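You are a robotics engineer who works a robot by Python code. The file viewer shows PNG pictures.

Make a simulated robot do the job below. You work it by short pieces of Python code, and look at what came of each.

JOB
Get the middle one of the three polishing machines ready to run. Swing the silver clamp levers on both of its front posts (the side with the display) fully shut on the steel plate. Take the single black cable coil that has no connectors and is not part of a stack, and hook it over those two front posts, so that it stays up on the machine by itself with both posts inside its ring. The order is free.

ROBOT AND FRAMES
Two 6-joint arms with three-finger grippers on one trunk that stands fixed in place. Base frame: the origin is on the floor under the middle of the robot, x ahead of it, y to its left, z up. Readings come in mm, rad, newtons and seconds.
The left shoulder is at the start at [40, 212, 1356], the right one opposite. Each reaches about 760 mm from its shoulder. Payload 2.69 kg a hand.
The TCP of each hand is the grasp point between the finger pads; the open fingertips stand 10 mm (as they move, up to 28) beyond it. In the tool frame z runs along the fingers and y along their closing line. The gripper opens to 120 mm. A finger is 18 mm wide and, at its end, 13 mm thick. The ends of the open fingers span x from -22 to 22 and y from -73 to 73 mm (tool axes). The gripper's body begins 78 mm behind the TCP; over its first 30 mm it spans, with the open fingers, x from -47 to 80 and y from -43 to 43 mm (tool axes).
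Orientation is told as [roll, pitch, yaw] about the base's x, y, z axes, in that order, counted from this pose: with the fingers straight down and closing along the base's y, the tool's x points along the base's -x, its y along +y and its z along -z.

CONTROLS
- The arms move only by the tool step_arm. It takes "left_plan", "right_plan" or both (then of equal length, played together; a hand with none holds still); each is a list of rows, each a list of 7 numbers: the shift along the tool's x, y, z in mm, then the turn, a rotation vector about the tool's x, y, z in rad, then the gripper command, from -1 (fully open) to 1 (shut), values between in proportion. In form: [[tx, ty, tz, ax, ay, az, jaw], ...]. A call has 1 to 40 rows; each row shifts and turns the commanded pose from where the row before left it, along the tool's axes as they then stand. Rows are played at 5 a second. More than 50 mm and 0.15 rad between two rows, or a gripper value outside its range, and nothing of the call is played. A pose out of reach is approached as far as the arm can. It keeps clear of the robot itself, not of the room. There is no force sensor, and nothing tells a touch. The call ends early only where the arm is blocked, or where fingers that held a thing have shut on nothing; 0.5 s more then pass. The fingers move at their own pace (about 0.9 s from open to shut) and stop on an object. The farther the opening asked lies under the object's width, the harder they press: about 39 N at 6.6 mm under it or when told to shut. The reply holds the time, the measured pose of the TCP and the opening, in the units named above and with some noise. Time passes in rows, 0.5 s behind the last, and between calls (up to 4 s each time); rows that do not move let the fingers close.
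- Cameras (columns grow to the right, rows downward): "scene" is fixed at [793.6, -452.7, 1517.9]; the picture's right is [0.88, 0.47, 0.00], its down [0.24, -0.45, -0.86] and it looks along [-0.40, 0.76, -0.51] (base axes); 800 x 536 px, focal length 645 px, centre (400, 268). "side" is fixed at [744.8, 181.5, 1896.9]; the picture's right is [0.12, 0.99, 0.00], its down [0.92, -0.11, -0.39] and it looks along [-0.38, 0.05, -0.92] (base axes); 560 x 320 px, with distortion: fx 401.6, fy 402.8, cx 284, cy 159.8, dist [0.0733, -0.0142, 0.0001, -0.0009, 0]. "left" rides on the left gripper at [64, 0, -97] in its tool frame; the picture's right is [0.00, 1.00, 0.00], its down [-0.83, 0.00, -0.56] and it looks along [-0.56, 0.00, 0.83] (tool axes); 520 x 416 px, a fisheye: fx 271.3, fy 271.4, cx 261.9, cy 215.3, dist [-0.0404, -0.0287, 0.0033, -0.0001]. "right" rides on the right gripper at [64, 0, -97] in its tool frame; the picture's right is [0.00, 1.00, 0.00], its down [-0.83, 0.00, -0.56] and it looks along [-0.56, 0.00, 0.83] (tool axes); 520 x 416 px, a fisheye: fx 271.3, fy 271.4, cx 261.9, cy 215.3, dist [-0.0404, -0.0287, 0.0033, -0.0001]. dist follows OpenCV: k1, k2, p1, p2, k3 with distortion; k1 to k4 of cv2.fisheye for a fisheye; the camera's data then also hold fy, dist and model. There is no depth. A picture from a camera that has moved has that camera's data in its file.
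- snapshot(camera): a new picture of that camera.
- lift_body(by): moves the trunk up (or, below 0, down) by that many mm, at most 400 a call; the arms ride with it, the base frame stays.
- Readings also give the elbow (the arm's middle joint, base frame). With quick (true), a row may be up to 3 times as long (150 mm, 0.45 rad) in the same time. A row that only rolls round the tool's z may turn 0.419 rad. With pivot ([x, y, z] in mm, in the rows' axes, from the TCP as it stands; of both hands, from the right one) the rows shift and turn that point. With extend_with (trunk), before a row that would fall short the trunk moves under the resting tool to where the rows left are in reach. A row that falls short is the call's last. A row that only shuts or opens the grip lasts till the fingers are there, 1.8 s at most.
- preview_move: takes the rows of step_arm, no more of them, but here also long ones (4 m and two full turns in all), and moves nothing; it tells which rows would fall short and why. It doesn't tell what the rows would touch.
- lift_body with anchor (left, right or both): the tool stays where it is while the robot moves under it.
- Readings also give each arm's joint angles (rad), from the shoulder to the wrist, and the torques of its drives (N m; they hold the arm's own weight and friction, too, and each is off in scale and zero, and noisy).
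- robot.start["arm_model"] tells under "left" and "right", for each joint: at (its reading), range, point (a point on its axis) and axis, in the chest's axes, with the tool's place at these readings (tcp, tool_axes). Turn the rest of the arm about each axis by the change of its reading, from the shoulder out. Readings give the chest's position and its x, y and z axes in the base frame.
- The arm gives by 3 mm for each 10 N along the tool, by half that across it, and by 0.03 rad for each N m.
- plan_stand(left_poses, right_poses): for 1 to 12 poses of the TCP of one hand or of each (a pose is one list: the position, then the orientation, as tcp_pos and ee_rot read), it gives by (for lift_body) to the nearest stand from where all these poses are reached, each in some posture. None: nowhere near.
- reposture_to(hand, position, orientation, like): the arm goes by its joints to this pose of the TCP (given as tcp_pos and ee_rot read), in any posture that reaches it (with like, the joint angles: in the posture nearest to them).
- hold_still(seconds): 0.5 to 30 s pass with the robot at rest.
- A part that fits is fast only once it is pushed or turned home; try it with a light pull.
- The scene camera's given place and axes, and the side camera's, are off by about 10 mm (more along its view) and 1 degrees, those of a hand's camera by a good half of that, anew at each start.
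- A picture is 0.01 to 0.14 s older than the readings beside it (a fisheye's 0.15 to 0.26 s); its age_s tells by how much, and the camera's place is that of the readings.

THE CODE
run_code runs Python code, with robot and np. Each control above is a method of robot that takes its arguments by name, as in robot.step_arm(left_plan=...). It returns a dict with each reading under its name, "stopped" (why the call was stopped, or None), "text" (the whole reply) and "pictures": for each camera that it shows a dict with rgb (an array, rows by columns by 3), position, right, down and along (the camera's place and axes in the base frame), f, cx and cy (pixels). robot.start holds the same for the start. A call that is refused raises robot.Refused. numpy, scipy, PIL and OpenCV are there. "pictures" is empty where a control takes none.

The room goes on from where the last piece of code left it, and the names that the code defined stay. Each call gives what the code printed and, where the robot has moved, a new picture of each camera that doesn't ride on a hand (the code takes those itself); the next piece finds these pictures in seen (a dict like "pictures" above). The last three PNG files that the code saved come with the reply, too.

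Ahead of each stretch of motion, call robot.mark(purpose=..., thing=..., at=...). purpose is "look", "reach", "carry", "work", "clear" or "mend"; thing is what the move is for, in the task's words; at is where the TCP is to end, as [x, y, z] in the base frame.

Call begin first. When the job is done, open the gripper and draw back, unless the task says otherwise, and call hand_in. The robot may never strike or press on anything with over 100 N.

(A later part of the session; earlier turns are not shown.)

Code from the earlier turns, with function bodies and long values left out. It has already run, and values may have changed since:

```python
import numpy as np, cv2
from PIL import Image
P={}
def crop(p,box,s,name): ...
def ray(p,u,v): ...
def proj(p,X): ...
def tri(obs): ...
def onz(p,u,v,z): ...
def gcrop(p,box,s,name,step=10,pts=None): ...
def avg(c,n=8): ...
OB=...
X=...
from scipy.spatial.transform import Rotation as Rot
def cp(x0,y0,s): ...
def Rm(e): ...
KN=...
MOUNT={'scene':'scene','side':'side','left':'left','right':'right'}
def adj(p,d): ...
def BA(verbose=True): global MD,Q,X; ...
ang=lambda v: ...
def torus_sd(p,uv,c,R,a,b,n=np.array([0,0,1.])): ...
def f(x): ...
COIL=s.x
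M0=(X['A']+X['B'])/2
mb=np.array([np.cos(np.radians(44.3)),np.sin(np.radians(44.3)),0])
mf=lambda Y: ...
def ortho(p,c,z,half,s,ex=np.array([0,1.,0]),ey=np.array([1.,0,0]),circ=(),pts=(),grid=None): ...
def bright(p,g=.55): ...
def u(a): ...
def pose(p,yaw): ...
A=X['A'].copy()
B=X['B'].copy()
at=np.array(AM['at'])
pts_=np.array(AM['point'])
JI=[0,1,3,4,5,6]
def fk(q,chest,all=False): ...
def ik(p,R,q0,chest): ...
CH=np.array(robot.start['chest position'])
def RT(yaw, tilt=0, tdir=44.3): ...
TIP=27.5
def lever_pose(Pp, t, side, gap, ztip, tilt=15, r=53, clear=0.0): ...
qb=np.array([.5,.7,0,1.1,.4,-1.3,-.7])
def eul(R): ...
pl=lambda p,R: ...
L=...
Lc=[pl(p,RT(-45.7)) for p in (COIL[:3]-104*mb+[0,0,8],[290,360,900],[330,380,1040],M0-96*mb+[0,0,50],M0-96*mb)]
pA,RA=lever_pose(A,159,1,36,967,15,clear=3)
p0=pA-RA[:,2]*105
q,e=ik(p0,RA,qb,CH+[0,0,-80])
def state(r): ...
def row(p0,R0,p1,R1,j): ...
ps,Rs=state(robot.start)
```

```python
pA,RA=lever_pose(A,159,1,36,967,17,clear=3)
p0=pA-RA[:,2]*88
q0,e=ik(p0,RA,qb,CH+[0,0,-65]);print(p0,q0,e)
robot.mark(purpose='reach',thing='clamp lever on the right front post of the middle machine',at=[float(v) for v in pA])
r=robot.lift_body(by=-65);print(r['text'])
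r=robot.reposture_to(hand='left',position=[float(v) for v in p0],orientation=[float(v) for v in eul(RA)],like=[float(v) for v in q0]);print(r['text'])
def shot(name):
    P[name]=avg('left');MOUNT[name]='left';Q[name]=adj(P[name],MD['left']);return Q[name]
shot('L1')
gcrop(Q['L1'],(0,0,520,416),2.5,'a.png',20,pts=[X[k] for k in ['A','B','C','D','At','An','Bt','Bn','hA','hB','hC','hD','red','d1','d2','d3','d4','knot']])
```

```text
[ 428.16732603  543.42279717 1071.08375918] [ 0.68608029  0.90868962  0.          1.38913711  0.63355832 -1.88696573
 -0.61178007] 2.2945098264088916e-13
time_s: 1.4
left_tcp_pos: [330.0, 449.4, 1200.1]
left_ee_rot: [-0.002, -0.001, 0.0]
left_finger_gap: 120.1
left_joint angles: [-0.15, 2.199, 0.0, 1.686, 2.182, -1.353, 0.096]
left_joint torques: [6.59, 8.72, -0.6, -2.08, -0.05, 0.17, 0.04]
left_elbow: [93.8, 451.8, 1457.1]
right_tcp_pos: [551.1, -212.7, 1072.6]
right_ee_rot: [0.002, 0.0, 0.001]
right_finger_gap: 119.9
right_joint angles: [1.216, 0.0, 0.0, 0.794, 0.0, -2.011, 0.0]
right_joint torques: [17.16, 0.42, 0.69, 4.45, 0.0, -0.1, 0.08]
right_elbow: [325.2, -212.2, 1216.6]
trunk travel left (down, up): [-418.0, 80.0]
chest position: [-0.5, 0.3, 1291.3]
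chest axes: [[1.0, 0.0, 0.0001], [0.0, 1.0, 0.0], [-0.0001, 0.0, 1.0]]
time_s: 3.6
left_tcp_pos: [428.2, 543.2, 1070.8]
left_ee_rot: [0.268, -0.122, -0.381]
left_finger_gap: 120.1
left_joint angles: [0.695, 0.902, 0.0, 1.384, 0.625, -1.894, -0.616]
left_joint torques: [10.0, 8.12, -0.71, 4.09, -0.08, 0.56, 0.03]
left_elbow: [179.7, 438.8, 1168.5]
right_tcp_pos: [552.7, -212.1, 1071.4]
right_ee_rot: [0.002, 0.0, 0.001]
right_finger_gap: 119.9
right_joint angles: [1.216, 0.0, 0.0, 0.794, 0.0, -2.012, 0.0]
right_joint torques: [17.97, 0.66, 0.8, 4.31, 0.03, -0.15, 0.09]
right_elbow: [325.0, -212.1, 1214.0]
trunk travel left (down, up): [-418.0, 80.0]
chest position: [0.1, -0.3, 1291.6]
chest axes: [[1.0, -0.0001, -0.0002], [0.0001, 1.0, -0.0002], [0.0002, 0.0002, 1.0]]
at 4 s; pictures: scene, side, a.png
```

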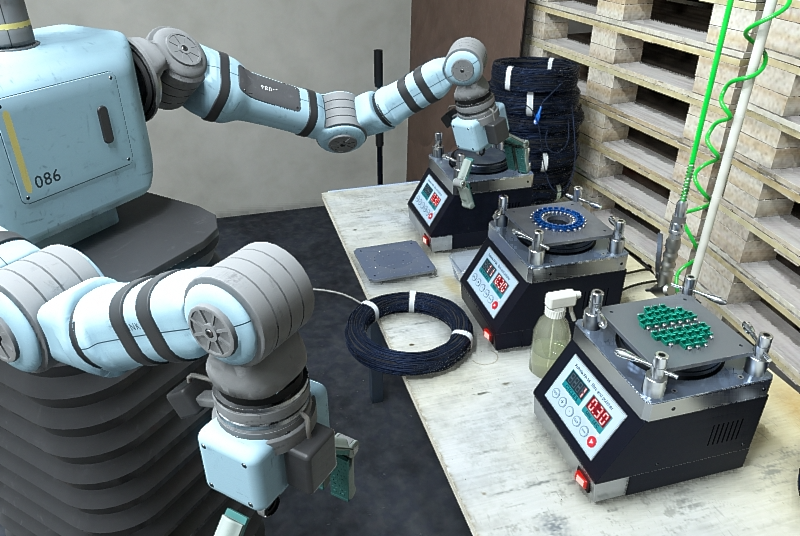

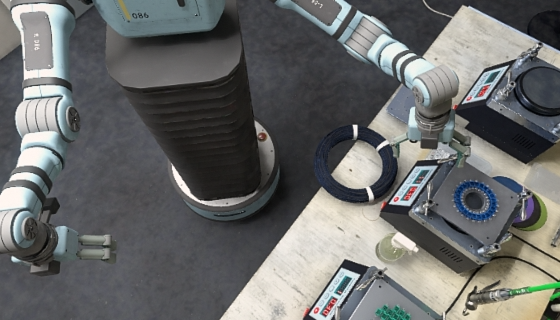

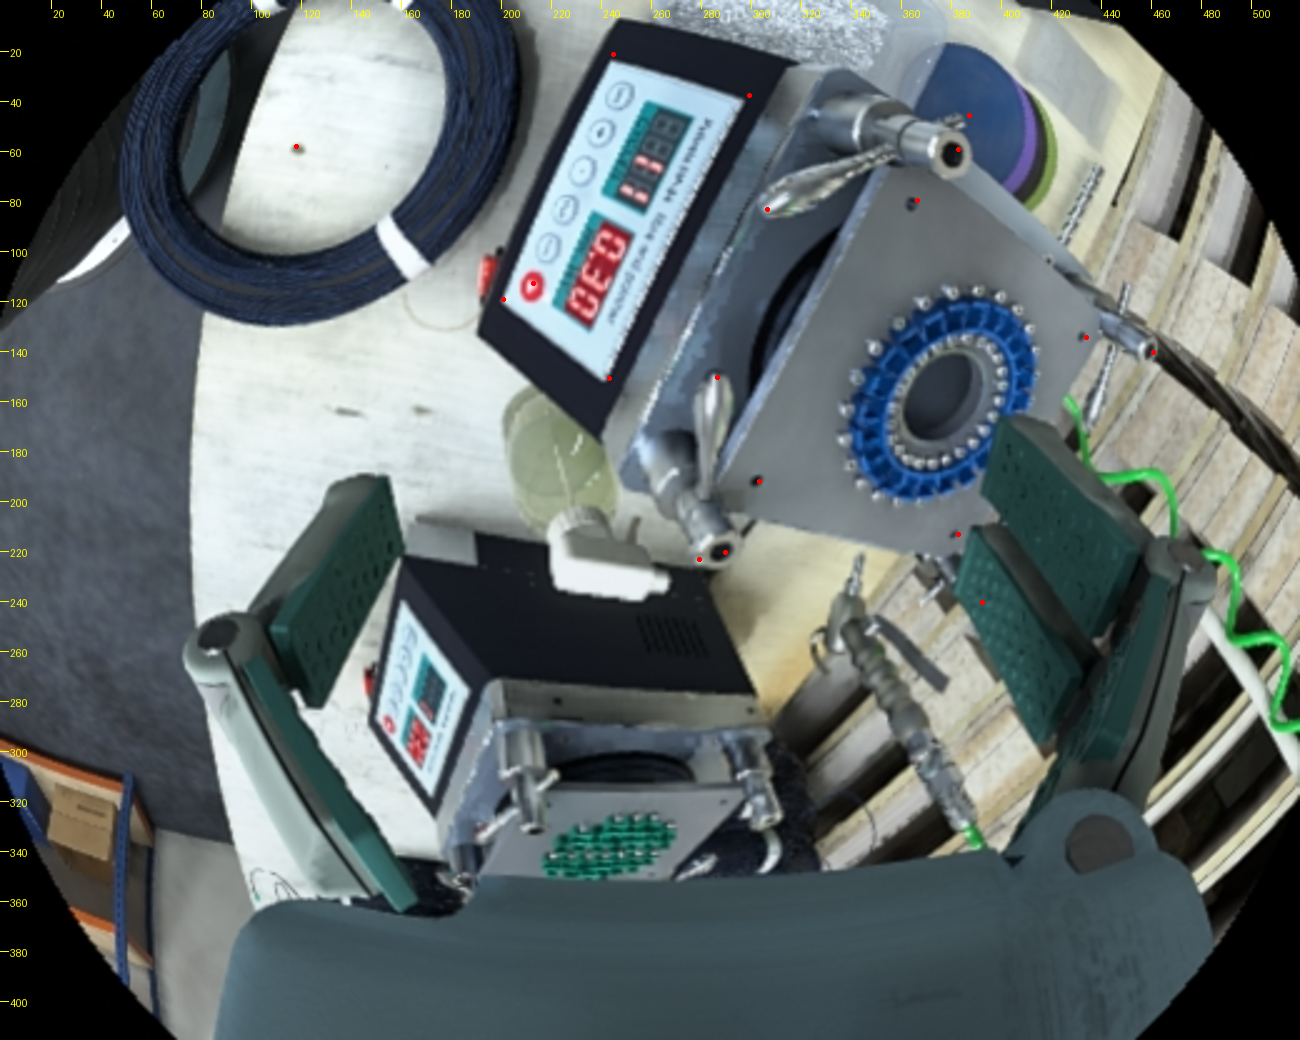

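```python
gcrop(Q['L1'],(195,95,345,245),8,'a.png')
gcrop(Q['L1'],(235,10,475,160),6,'b.png')
S1=adj(avg('scene'),MD['scene']);D1=adj(avg('side'),MD['side'])
pc,Rc=p0.copy(),RA.copy()
fp=[pc+Rc@np.array(v) for v in [(22,60,10),(4,60,10),(-4,60,10),(-22,60,10),(9,-60,10),(-9,-60,10),(9,-73,10),(-9,-73,10)]]
gcrop(S1,(440,120,550,220),7,'c1.png',pts=fp);gcrop(D1,(380,110,490,210),7,'c2.png',pts=fp)
def hcat(fs,name): Image.fromarray(np.hstack([np.array(Image.open(f) if isinstance(f,str) else f) for f in fs])).save(name)
hcat(['c1.png','c2.png'],'c.png')
import os;os.remove('c1.png');os.remove('c2.png')
print(eul(RA))
```

```text
[ 0.27092925 -0.1224785  -0.3832334 ]
at 4 s; pictures: a.png, b.png, c.png
```

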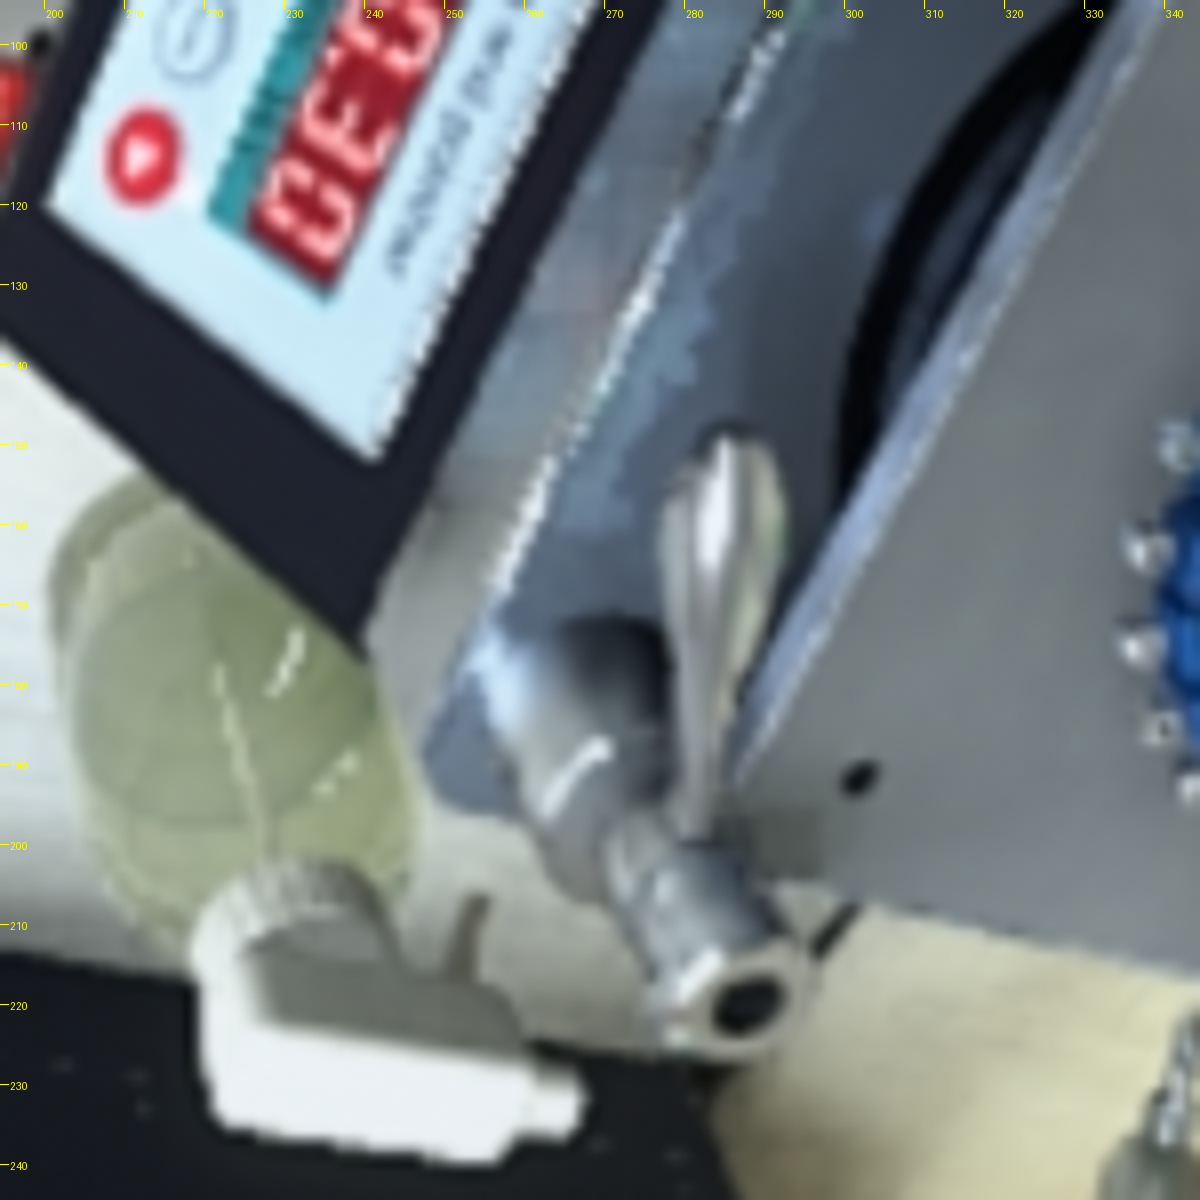

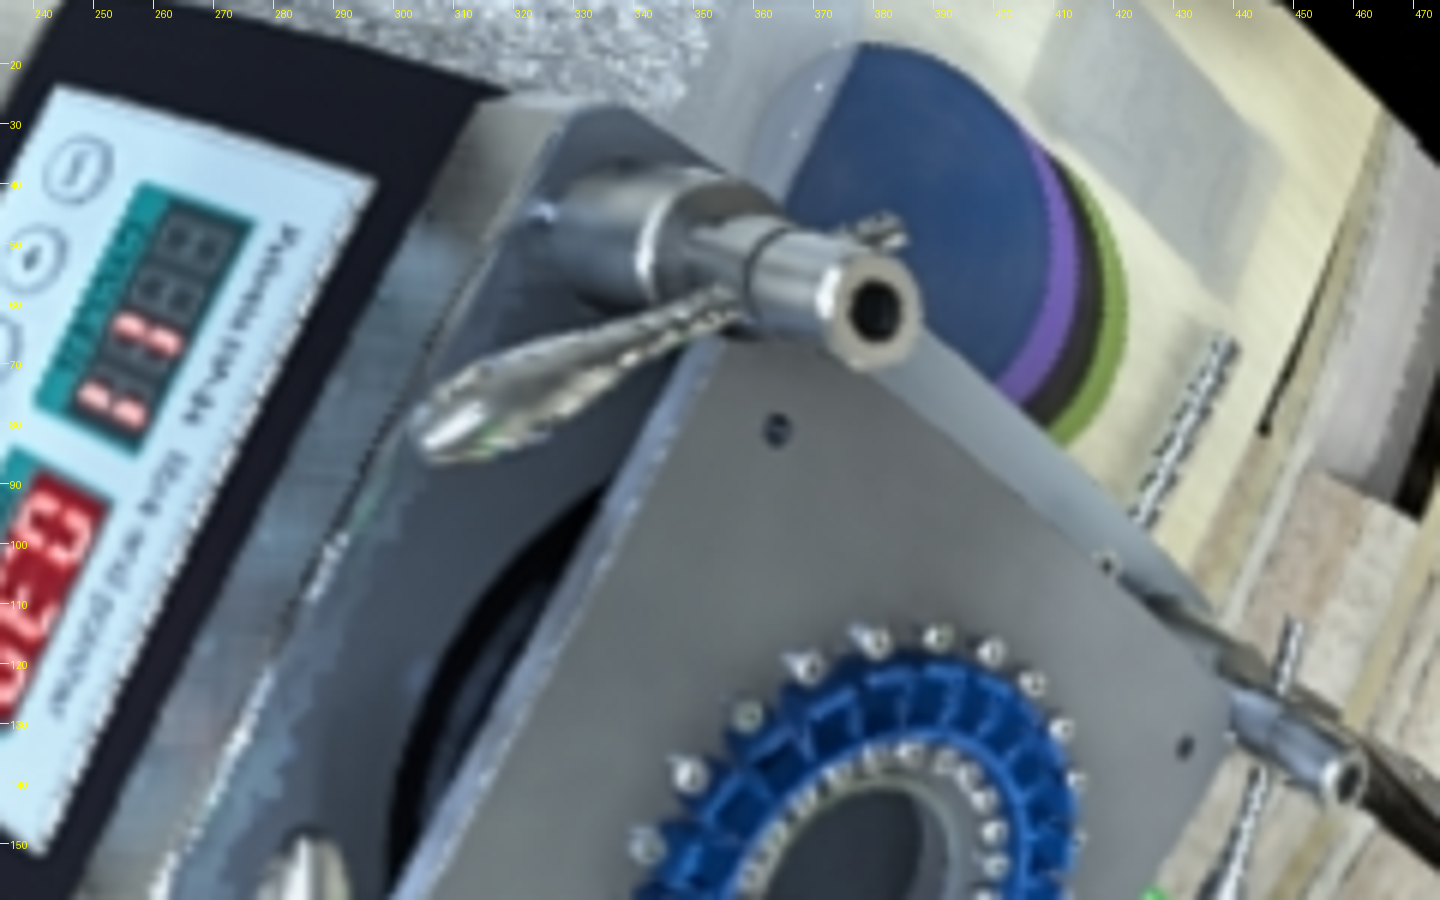

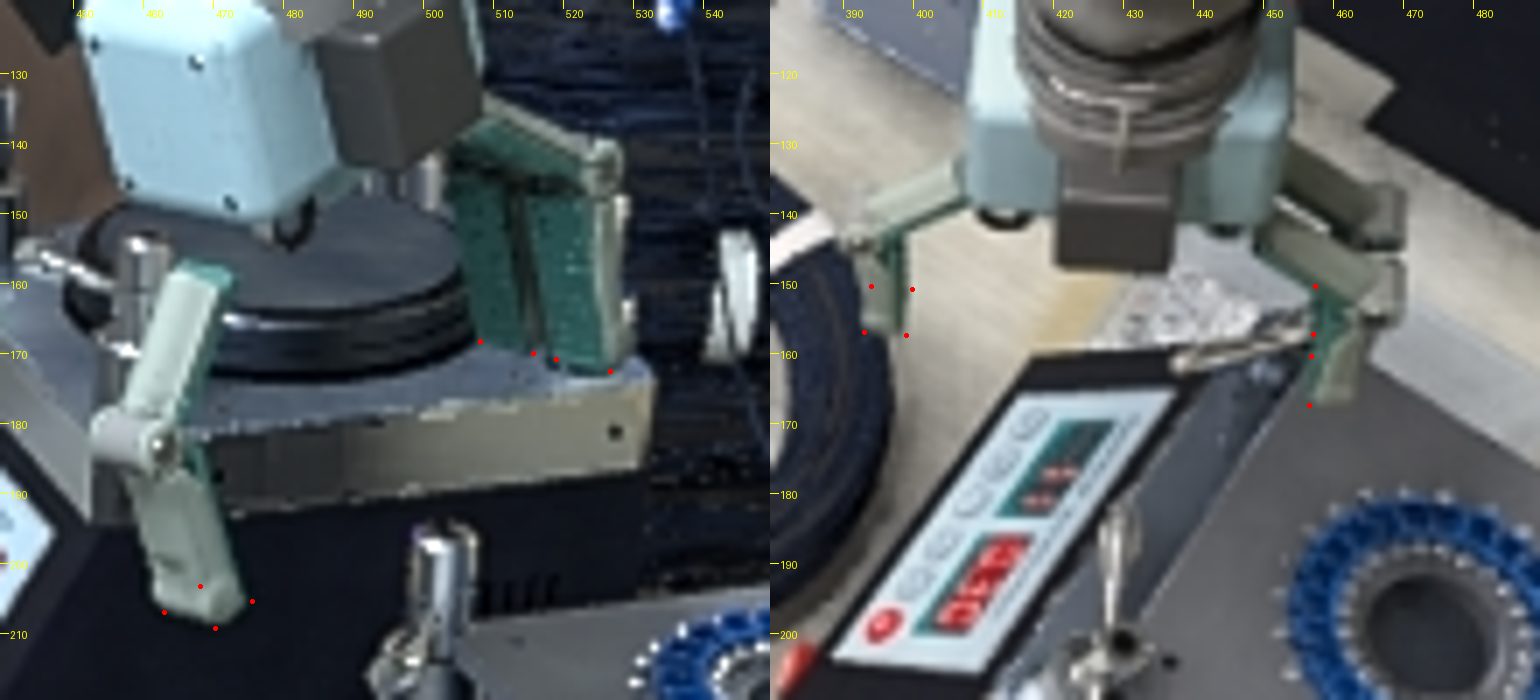

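```python
a_=cp(195,95,8);b_=cp(235,10,6);f_=cp(0,0,2.5)
for k,uv in {'A':a_(749,1006),'hA':a_(860,779),'At':a_(730,430),'red':a_(142,157),'d1':a_(42,207),'d2':a_(376,465),'B':b_(873,311),'hB':b_(777,429),'hD':b_(1185,747),'D':b_(1347,781),'Bt':b_(415,440),'Bn':b_(897,228),'d3':b_(379,180),'d4':b_(55,84),'hC':f_(955,535),'knot':f_(297,149),'ghD':f_(723,801),'gB':f_(533,829)}.items(): OB[k]['L1']=uv
KN+= [('scene',fp[3],cp(440,120,7)(607,371)),('side',fp[3],cp(380,110,7)(1311-770,404))]
BA()
for a,b in [('A','B'),('A','C'),('A','At'),('An','A'),('B','Bt'),('Bn','B'),('A','hA'),('B','hB')]:
    print(a,b,ang(X[b]-X[a]),np.linalg.norm((X[b]-X[a])[:2]).round(1))
def lever_pts(Pp,t,z0=971,sl=0): return [np.array([Pp[0],Pp[1],z0+sl*s])+s*u(t) for s in range(-25,61,5)]
gcrop(Q['L1'],(255,30,405,235),6,'a.png',pts=lever_pts(X['A'],ang(X['At']-X['A']))+lever_pts(X['B'],ang(X['Bt']-X['B'])))
```

```text
rms 0.4675735947775557
scene [-5.  10.3 -4.9] [ 0.33 -0.68 -0.44]
side [-1.7  0.5 -4.7] [0.03 0.05 0.67]
left [-7.9  0.8 -7.3] [-0.01 -0.09  0.13]
right [-2.7 -0.3 -4.7] [ 0.18 -0.05 -0.05]
A [516.9 550.1 992.1] [0.2, 0.4, 0.2, 0.1]
B [406.1 663.7 992. ] [0.0, 0.1, 0.3, 0.2]
C [633.6 663.5 991.9] [0.2, 0.1, 0.5]
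D [523.6 778.  991.8] [0.2, 0.5, 0.3]
At [461.9 572.9 969.9] [0.5, 0.9, 1.3, 0.5]
An [540.2 541.  967.3] [0.4, 0.3, 0.5]
Bt [412.8 603.7 971.8] [0.9, 0.5, 0.4, 0.5]
Bn [403.4 690.6 966.9] [0.4, 0.3, 0.3]
hA [517.8 574.8 965. ] [0.3, 0.1, 0.1]
hB [431.  661.5 965.2] [0.2, 0.3, 0.1, 0.0]
hC [608.7 665.9 965.1] [0.2, 0.2, 0.2, 0.3]
hD [522.2 752.5 964.7] [0.2, 0.2, 0.2]
Dt [580.  755.2 969.5] [0.1, 0.1]
knot [323.9 436.6 746.8] [0.1, 0.1, 0.1, 0.0]
p1 [139.6 604.9 763.1] [0.1, 0.2, 0.1]
p2 [227.4 698.4 763. ] [0.1, 0.2, 0.1]
p3 [138.6 782.4 762.9] [0.1, 0.2, 0.2]
p4 [ 51.2 687.8 763. ] [0.1, 0.1]
red [455.6 525.5 830. ] [0.1, 0.1, 0.2, 0.2]
d1 [462.3 506.3 811.7] [0.1, 0.2, 0.2, 0.2]
d2 [494.5 538.1 886.3] [0.3, 0.4, 0.8, 0.3]
d3 [393.4 641.7 887.1] [0.2, 0.2, 0.1, 0.1]
d4 [361.3 609.9 812.9] [0.2, 0.5, 0.3, 0.3]
gred [708.7 260.  830.5] [0.1, 0.2, 0.2, 0.1]
g1 [715.7 241.2 811.9] [0.2, 0.0, 0.6, 0.2]
g2 [747.5 273.  886.4] [0.0, 0.1, 0.2]
g3 [645.4 375.9 887.3] [0.1, 0.2, 0.6, 0.2]
g4 [614.  344.6 811.6] [0.3, 0.3, 0.3, 0.5]
gA [769.7 285.4 992.6] [0.0, 0.1]
gB [657.7 397.7 992.4] [0.4, 0.4, 0.2, 0.8]
gC [886.5 400.3 992.8] [0.1, 0.6]
gD [774.7 512.8 992.5] [0.4, 0.6]
ghB [683.3 398.  964.8] [0.2, 0.2]
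ghD [775.1 487.9 964.6] [0.1, 0.2, 0.1]
ghC [860.8 400.6 964.6] [0.2, 0.4]
gBt [682.4 344.7 972.6] [0.2, 0.6, 0.4]
gBn [647.  421.5 970.5] [0.1, 0.1]
gAt [710.7 298.4 966.6] [0.0, 0.1]
gDt [832.6 498.1 970.7] [0.3, 0.6]
gDn [749.3 520.2 967.2] [0.2, 0.3]
gCt [860.6 455.5 969. ] [0.5, 1.0]
gCn [898.9 376.3 969. ] [0.2, 0.4]
noz [611.4 520.5 906.8] [0.5, 1.0, 0.3]
scene [0.5 0. ]
scene [ 0. -1.]
side [-0.1  0.3]
left [-1.9 -0.5]
left [-1.8 -0.9]
scene [ 0.1 -0.7]
side [-0.2 -0.3]
A B 134.3 158.7
A C 44.2 162.8
A At 157.5 59.5
An A 158.5 25.1
B Bt -83.6 60.4
Bn B -84.4 27.1
A hA 87.9 24.7
B hB -5.1 25.0
at 4 s; pictures: a.png
```

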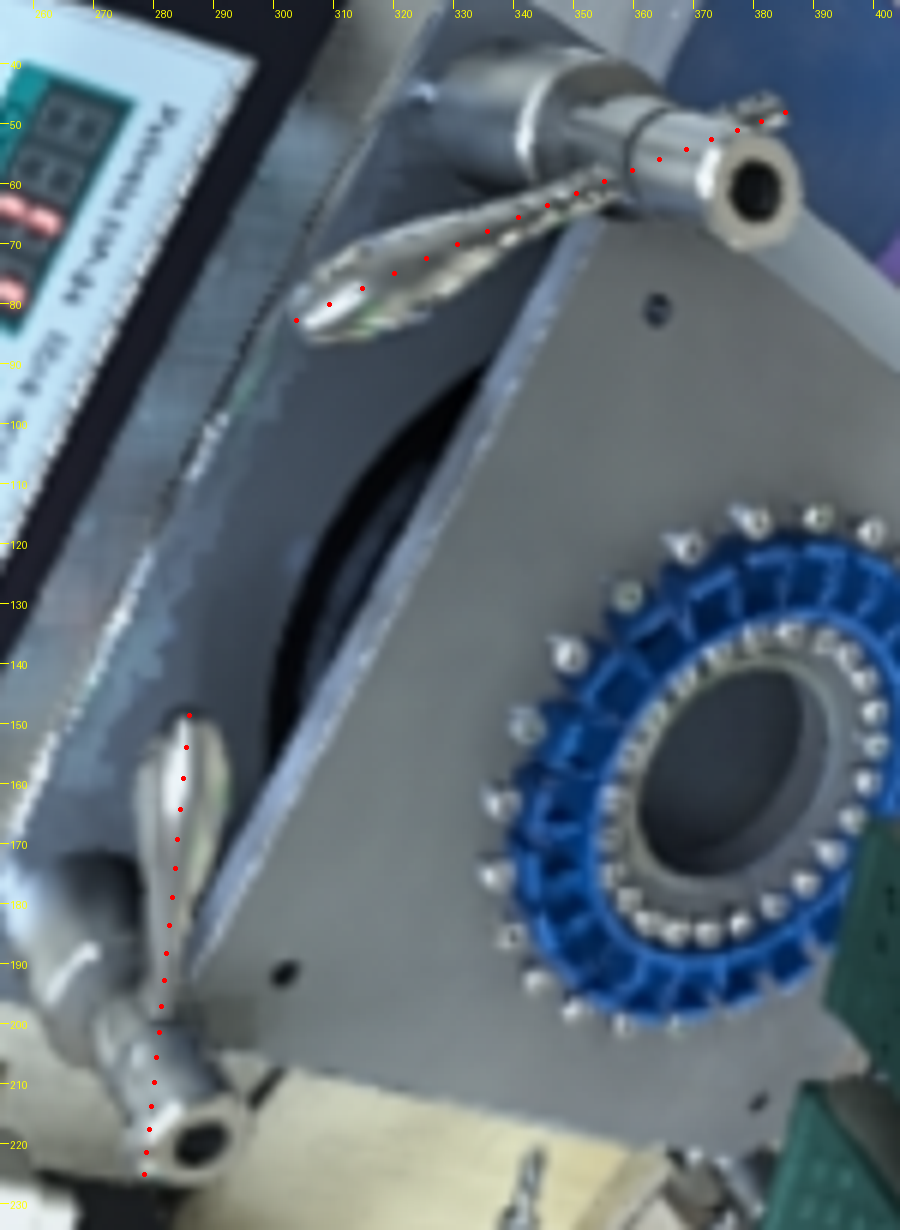

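```python
from scipy.spatial.transform import Slerp
A=X['A'].copy();B=X['B'].copy();ZL=970.
def lever_pose(Pp,t,side,gap,ztip,tilt=17,r=53,clear=0.):
    R=RT(t-180,tilt);n=-side*R[:,1]
    c=np.array([Pp[0],Pp[1],ZL])+r*u(t)-n*(6+clear)
    c=c+R[:,2]*(ztip-c[2])/R[2,2]
    return c-R@np.array([-13. if side>0 else 0.,side*gap/2,TIP]),R
jaw=lambda g:1-g/60.
def ease(n): s=np.arange(1,n+1)/n;return .35*s+.65*(3*s*s-2*s**3)
def seg(p0,R0,p1,R1,n,g0,g1=None,s=None):
    g1=g0 if g1 is None else g1
    sl=Slerp([0,1],Rot.from_matrix([R0,R1]))
    return [(p0+(p1-p0)*t,sl(min(t,1)).as_matrix(),g0+(g1-g0)*min(1,t*1.4)) for t in (ease(n) if s is None else s)]
def rows_of(W):
    p,R=pc,Rc;out=[]
    for p1,R1,g in W: out.append(row(p,R,p1,R1,jaw(g)));p,R=p1,R1
    return out
def go(W,check=True):
    global pc,Rc,last
    rows=rows_of(W)
    if check:
        t=robot.preview_move(left_plan=rows)['text']
        if 'would fall short' in t: print('NOT MOVED',t);return None
    r=robot.step_arm(left_plan=rows);last=r
    pm,Rmm=state(r)
    if r['stopped']: print('STOPPED',r['text']);pc,Rc=pm,Rmm
    else: pc,Rc=W[-1][0].copy(),W[-1][1].copy()
    print('t',r['time_s'],'cmd',W[-1][0].round(1),'err',(pm-W[-1][0]).round(1),'rot err',Rot.from_matrix(Rmm@W[-1][1].T).as_rotvec().round(3),'gap',r['left_finger_gap'])
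    print(' q',r['left_joint angles'],'tau',r['left_joint torques'],'chest',r['chest position'])
    return r
def fpts(g,p=None,R=None):
    p=pc if p is None else p;R=Rc if R is None else R
    return [p+R@np.array(v) for v in [(22,g/2,TIP),(4,g/2,TIP),(-4,g/2,TIP),(-22,g/2,TIP),(9,-g/2,TIP),(-9,-g/2,TIP)]]
def look(name,sbox,dbox,pts,hbox=(130,60,400,330),hs=4):
    global S1,D1
    shot(name);S1=adj(avg('scene'),MD['scene']);D1=adj(avg('side'),MD['side'])
    gcrop(Q[name],hbox,hs,'a.png',10,pts=pts)
    gcrop(S1,sbox,8,'b.png',pts=pts);gcrop(D1,dbox,8,'c.png',pts=pts)
pA,RA=lever_pose(A,158,1,36,965,clear=2.5,r=55)
robot.mark(purpose='reach',thing='clamp lever on the right front post of the middle machine',at=[float(v) for v in pA])
go(seg(pc,Rc,pA-RA[:,2]*16,RA,7,110,36))
look('L2',(470,175,580,275),(380,130,490,230),fpts(36)+[X[k] for k in ['A','hA','At','red','d2']])
```

```text
t 5.5 cmd [ 443.2  559.9 1000.3] err [-0.8  0.5 -1.3] rot err [ 0.002 -0.001  0.003] gap 35.6
 q [0.641, 0.829, 0.0, 1.178, 0.546, -1.655, -0.716] tau [9.85, 8.51, -0.69, 4.66, -0.14, 0.5, 0.02] chest [0.2, -0.4, 1291.6]
at 6 s; pictures: scene, side, a.png, b.png, c.png
```

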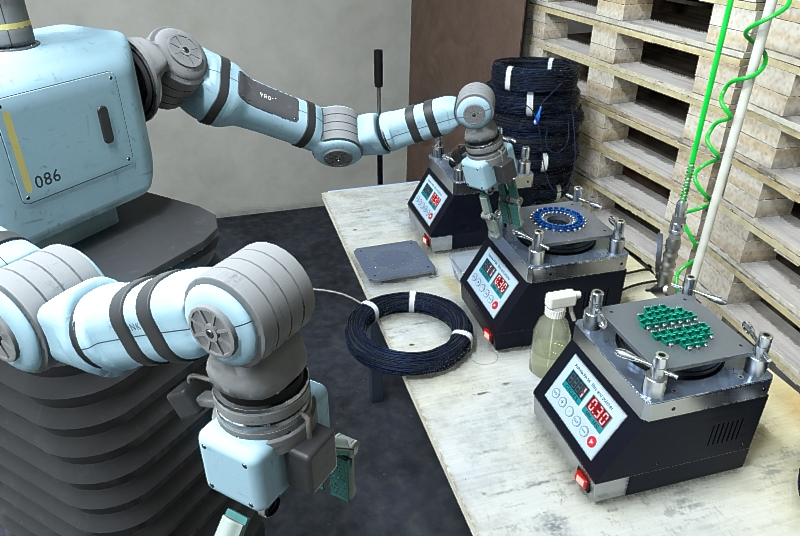

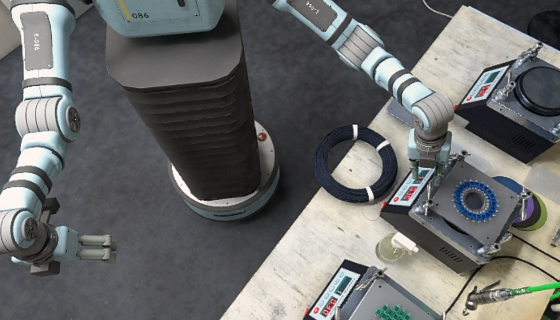

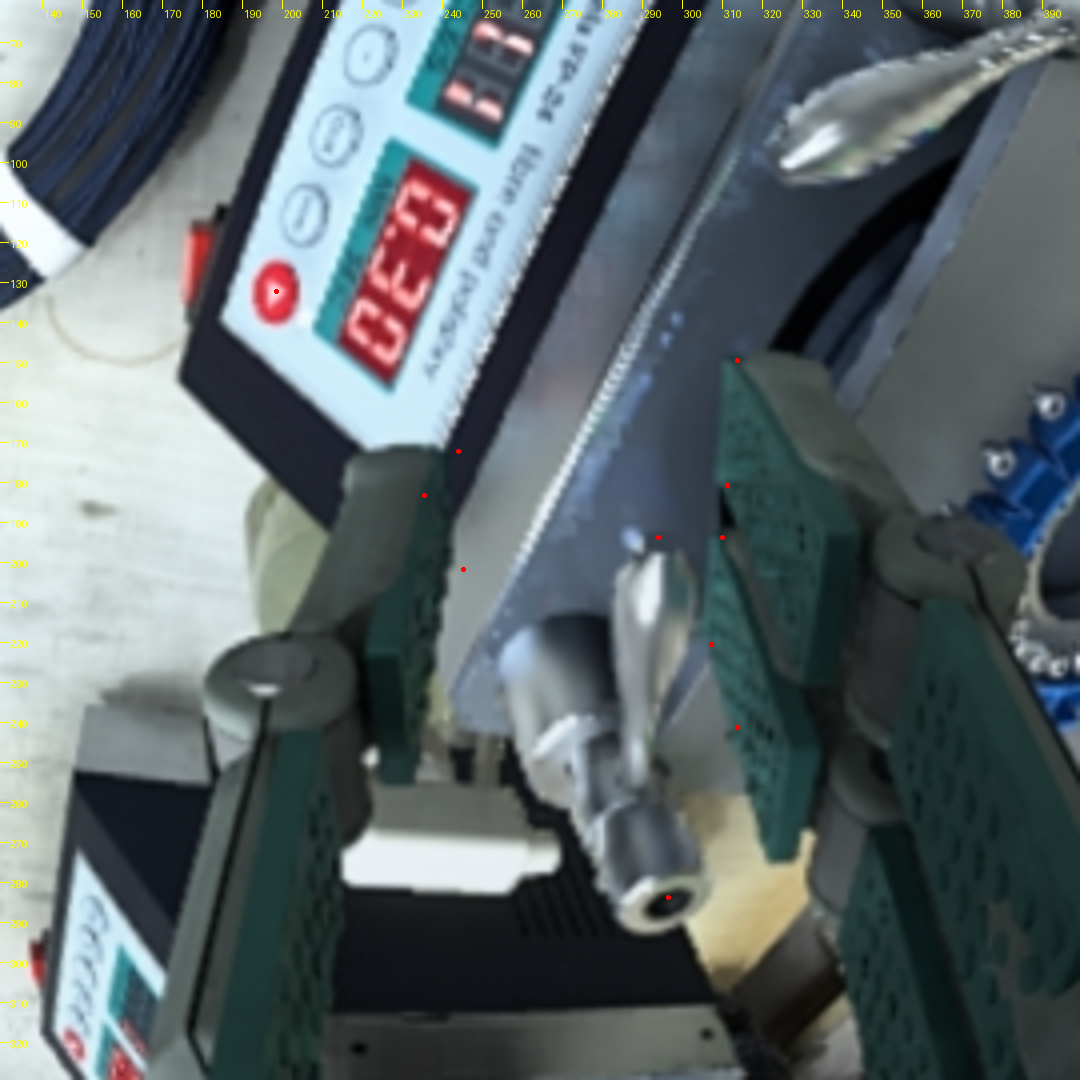

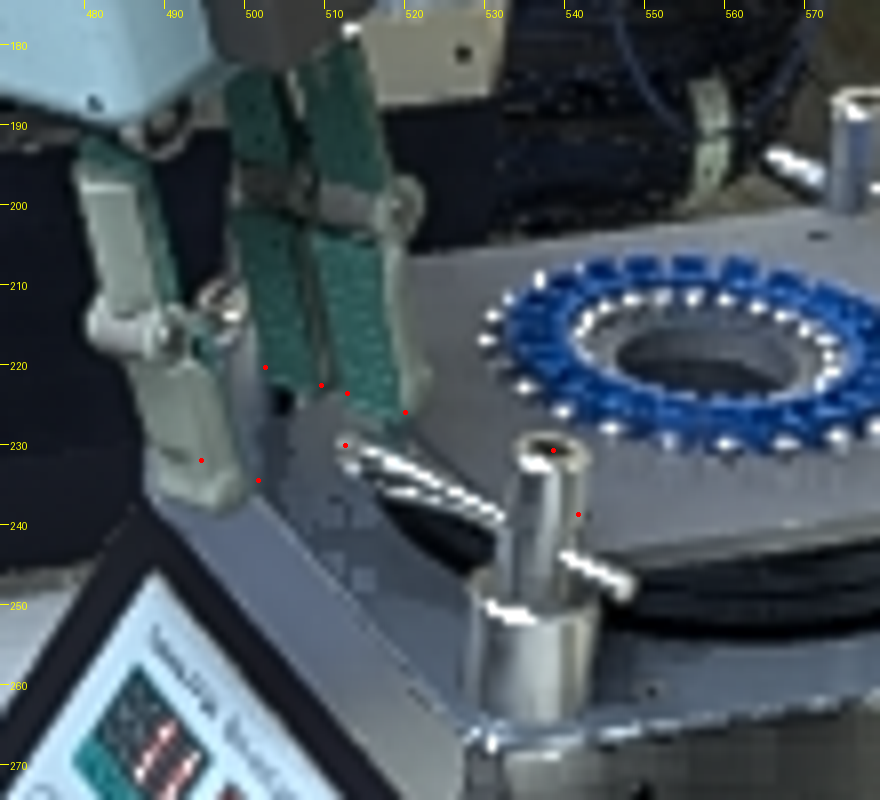

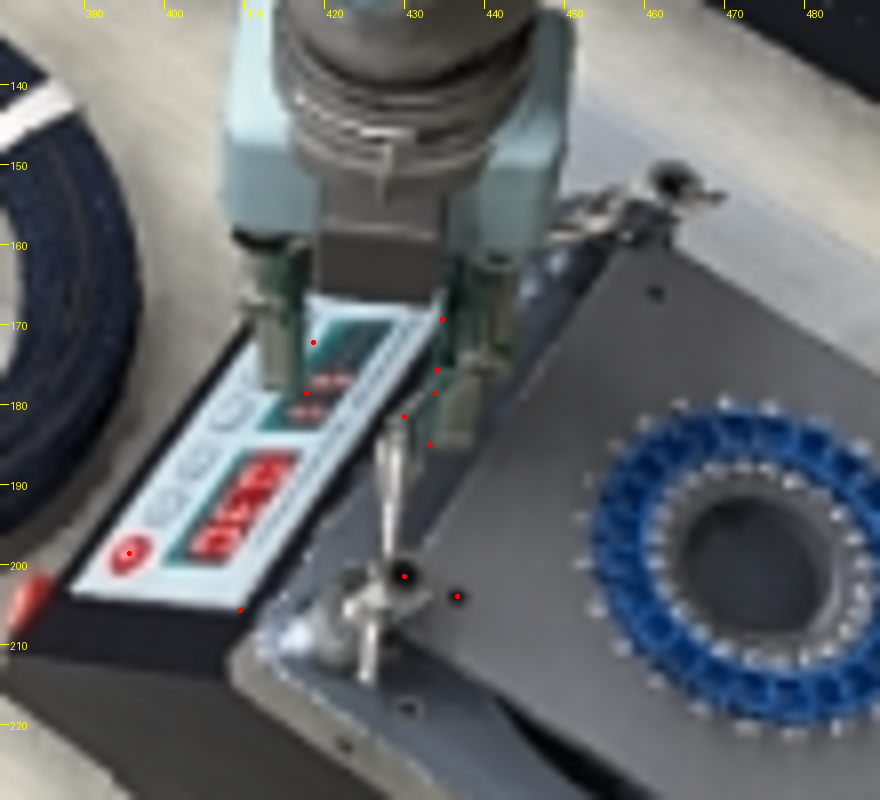

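```python
h_=cp(130,60,4)
for k,uv in {'A':h_(667,901),'red':h_(276,292),'d1':h_(219,319)}.items(): OB[k]['L2']=uv
def tool_of(p):
    Ac=np.array([[0,1,0],[-0.8317,0,-0.5552],[-0.5552,0,0.8317]]).T
    R=np.stack([p['right'],p['down'],p['along']],1)@Ac.T
    U,_,Vt=np.linalg.svd(R);R=U@Vt
    return p['position']-R@np.array([64,0,-97.]),R
pm,Rmm=tool_of(P['L2']);print(pm-pc)
F=fpts(35.8,pm,Rmm)
KN+=[('L2',F[0],h_(723,358)),('L2',F[3],h_(703,648)),('L2',F[4],h_(446,448)),('L2',F[5],h_(452,570)),('scene',F[3],cp(470,175,8)(400,424)),('side',F[3],cp(380,130,8)(427,446))]
BA(False);print(MD['left'],[X[k].round(1) for k in ['A','B','hA','At','Bt','knot']])
A=X['A'].copy();B=X['B'].copy()
```

```text
[-0.91909288  0.0769084  -1.56099471]
[-7.31052736e+00  3.94635423e-03 -6.87283121e+00  4.65567942e-05
 -6.48174673e-04  2.69517425e-03] [array([516.3, 551. , 992.1]), array([405.7, 664.5, 992. ]), array([517.2, 575.8, 965. ]), array([461.5, 573.8, 969.8]), array([412.4, 604.6, 971.8]), array([323.6, 437.9, 746.8])]
at 6 s; pictures: none, as the robot has not moved
```

```python
pA,RA=lever_pose(A,158,1,36,966,clear=2,r=55)
W=seg(pc,Rc,pA,RA,3,36)
for t,z,cl in [(160,965.5,1),(163,965,0),(165,964.5,0)]: W.append((*lever_pose(A,t,1,36,z,clear=cl,r=55),36))
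robot.mark(purpose='work',thing='clamp lever on the right front post of the middle machine',at=[float(v) for v in lever_pose(A,269,1,36,962,r=52)[0]])
go(W)
def lever_pts(Pp,t,z0=ZL): return [np.array([Pp[0],Pp[1],z0])+s*u(t) for s in range(-25,61,5)]
look('L3',(470,175,580,275),(380,130,490,230),lever_pts(A,165))
```

```text
t 7.0 cmd [443.8 553.4 984.3] err [1.1 0.  0.3] rot err [-0.002 -0.002 -0.001] gap 35.6
 q [0.606, 0.808, 0.0, 1.185, 0.539, -1.623, -0.578] tau [10.68, 7.57, -0.83, 4.22, -0.15, 0.6, -0.06] chest [0.1, -0.2, 1291.6]
at 7 s; pictures: scene, side, a.png, b.png, c.png
```

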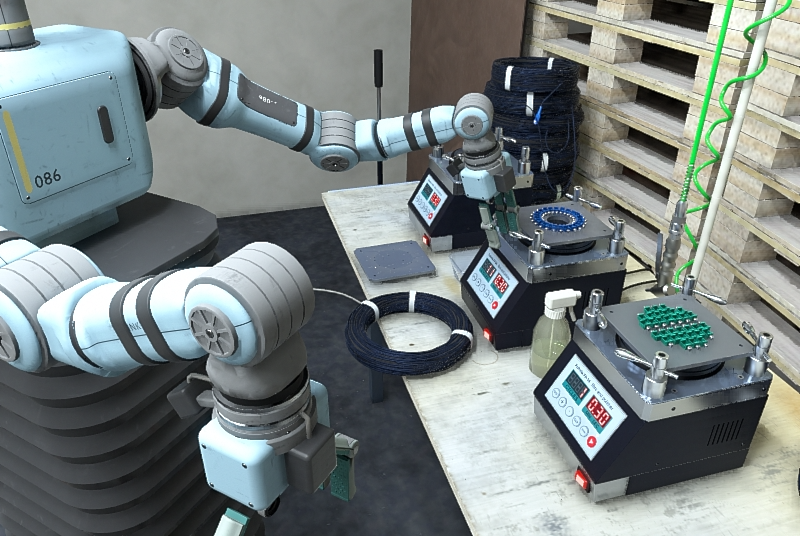

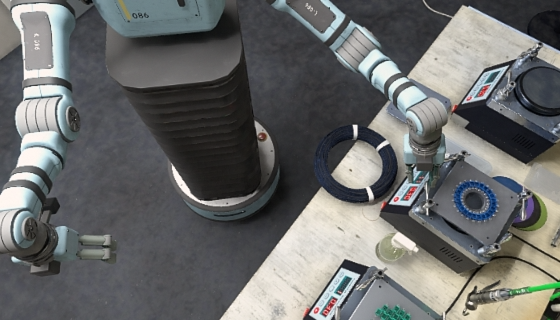

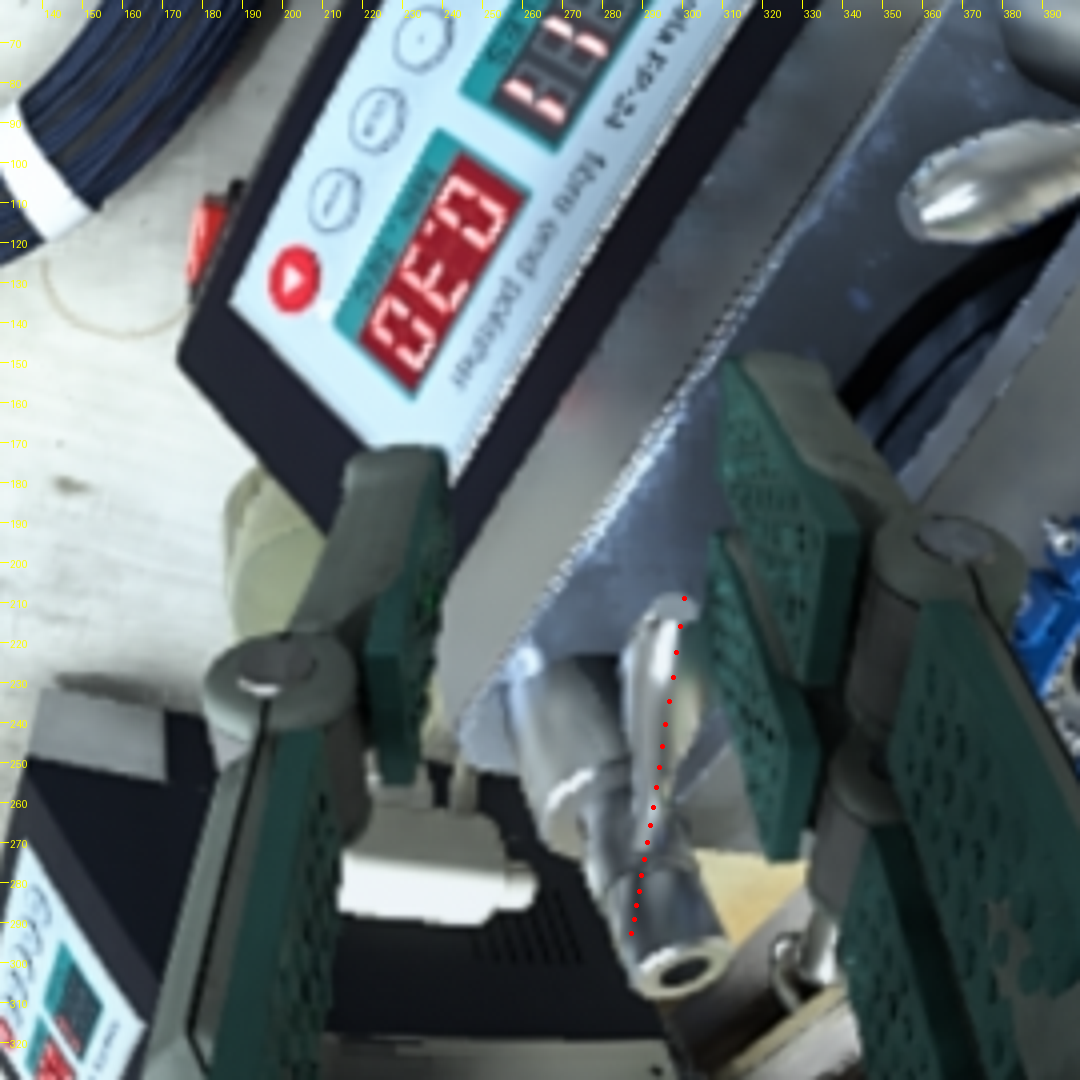

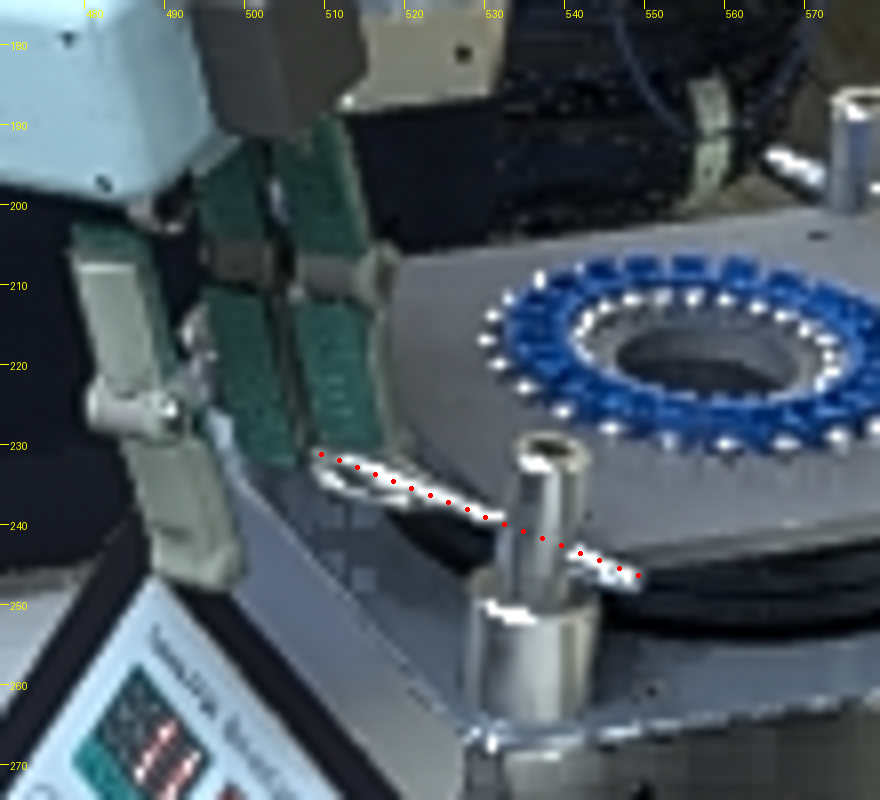

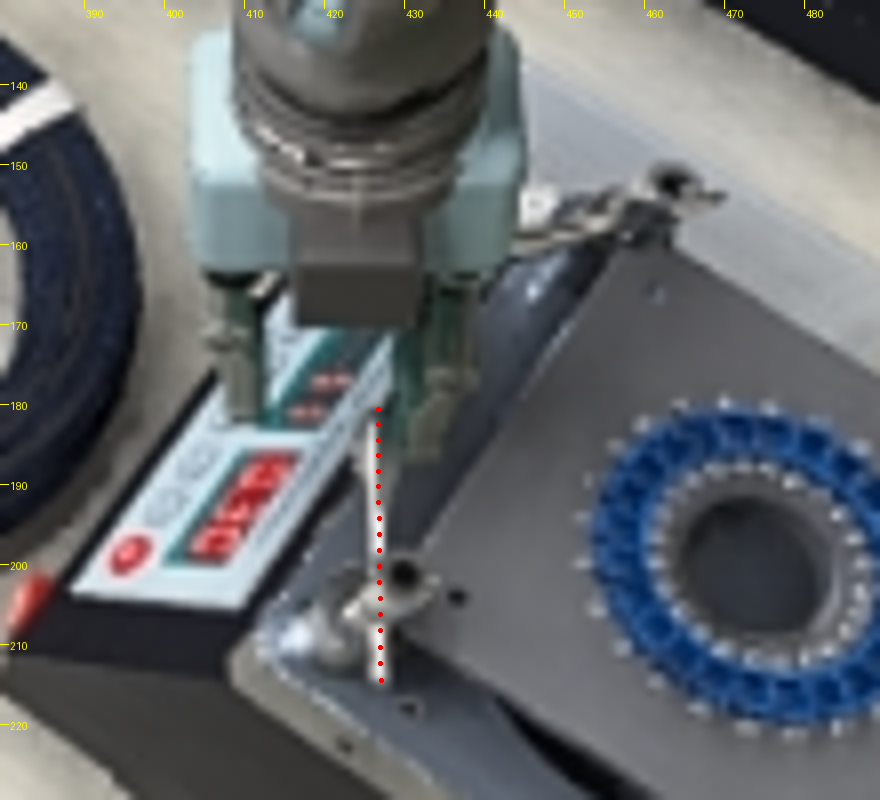

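```python
def sweep(Pp,t0,t1,side,n,z0,z1,r0,r1,g=36):
    return [(*lever_pose(Pp,t0+(t1-t0)*s,side,g,z0+(z1-z0)*min(1,3*s),r=r0+(r1-r0)*min(1,3*s)),g) for s in ease(n)]
def lag(t,side):
    pm,Rmm=state(last);loc=np.array([-13. if side>0 else 0,side*18,20])
    return float(-((pm+Rmm@loc)-(pc+Rc@loc))@u(t+90*side))
go(sweep(A,165,244,1,14,964.5,961,55,50));print('lag',lag(244,1))
tA=244
if lag(244,1)<2.5:
    go(sweep(A,244,255,1,3,961,961,50,50));tA=255;print('lag',lag(255,1))
look('L4',(480,185,590,285),(370,150,480,250),lever_pts(A,tA)[::3],hbox=(180,140,380,340),hs=5)
```

```text
t 10.4 cmd [495.8 485.5 985.5] err [-0.3 -0.3  0.7] rot err [-0.004  0.001 -0.001] gap 35.6
 q [0.756, 0.581, 0.0, 1.141, 0.3, -1.693, 0.831] tau [13.17, 4.74, -0.93, 5.12, -0.06, 0.65, -0.06] chest [-0.1, -0.3, 1291.6]
lag 0.11507457523425638
t 11.3 cmd [507.8 483.3 986.7] err [0.8 1.3 0.5] rot err [-0.002  0.005  0.001] gap 35.6
 q [0.817, 0.548, 0.0, 1.052, 0.25, -1.665, 1.0] tau [13.3, 4.98, -0.7, 5.49, -0.02, 0.5, -0.05] chest [0.0, -0.5, 1291.6]
lag -0.36243816762417896
at 11 s; pictures: scene, side, a.png, b.png, c.png
```

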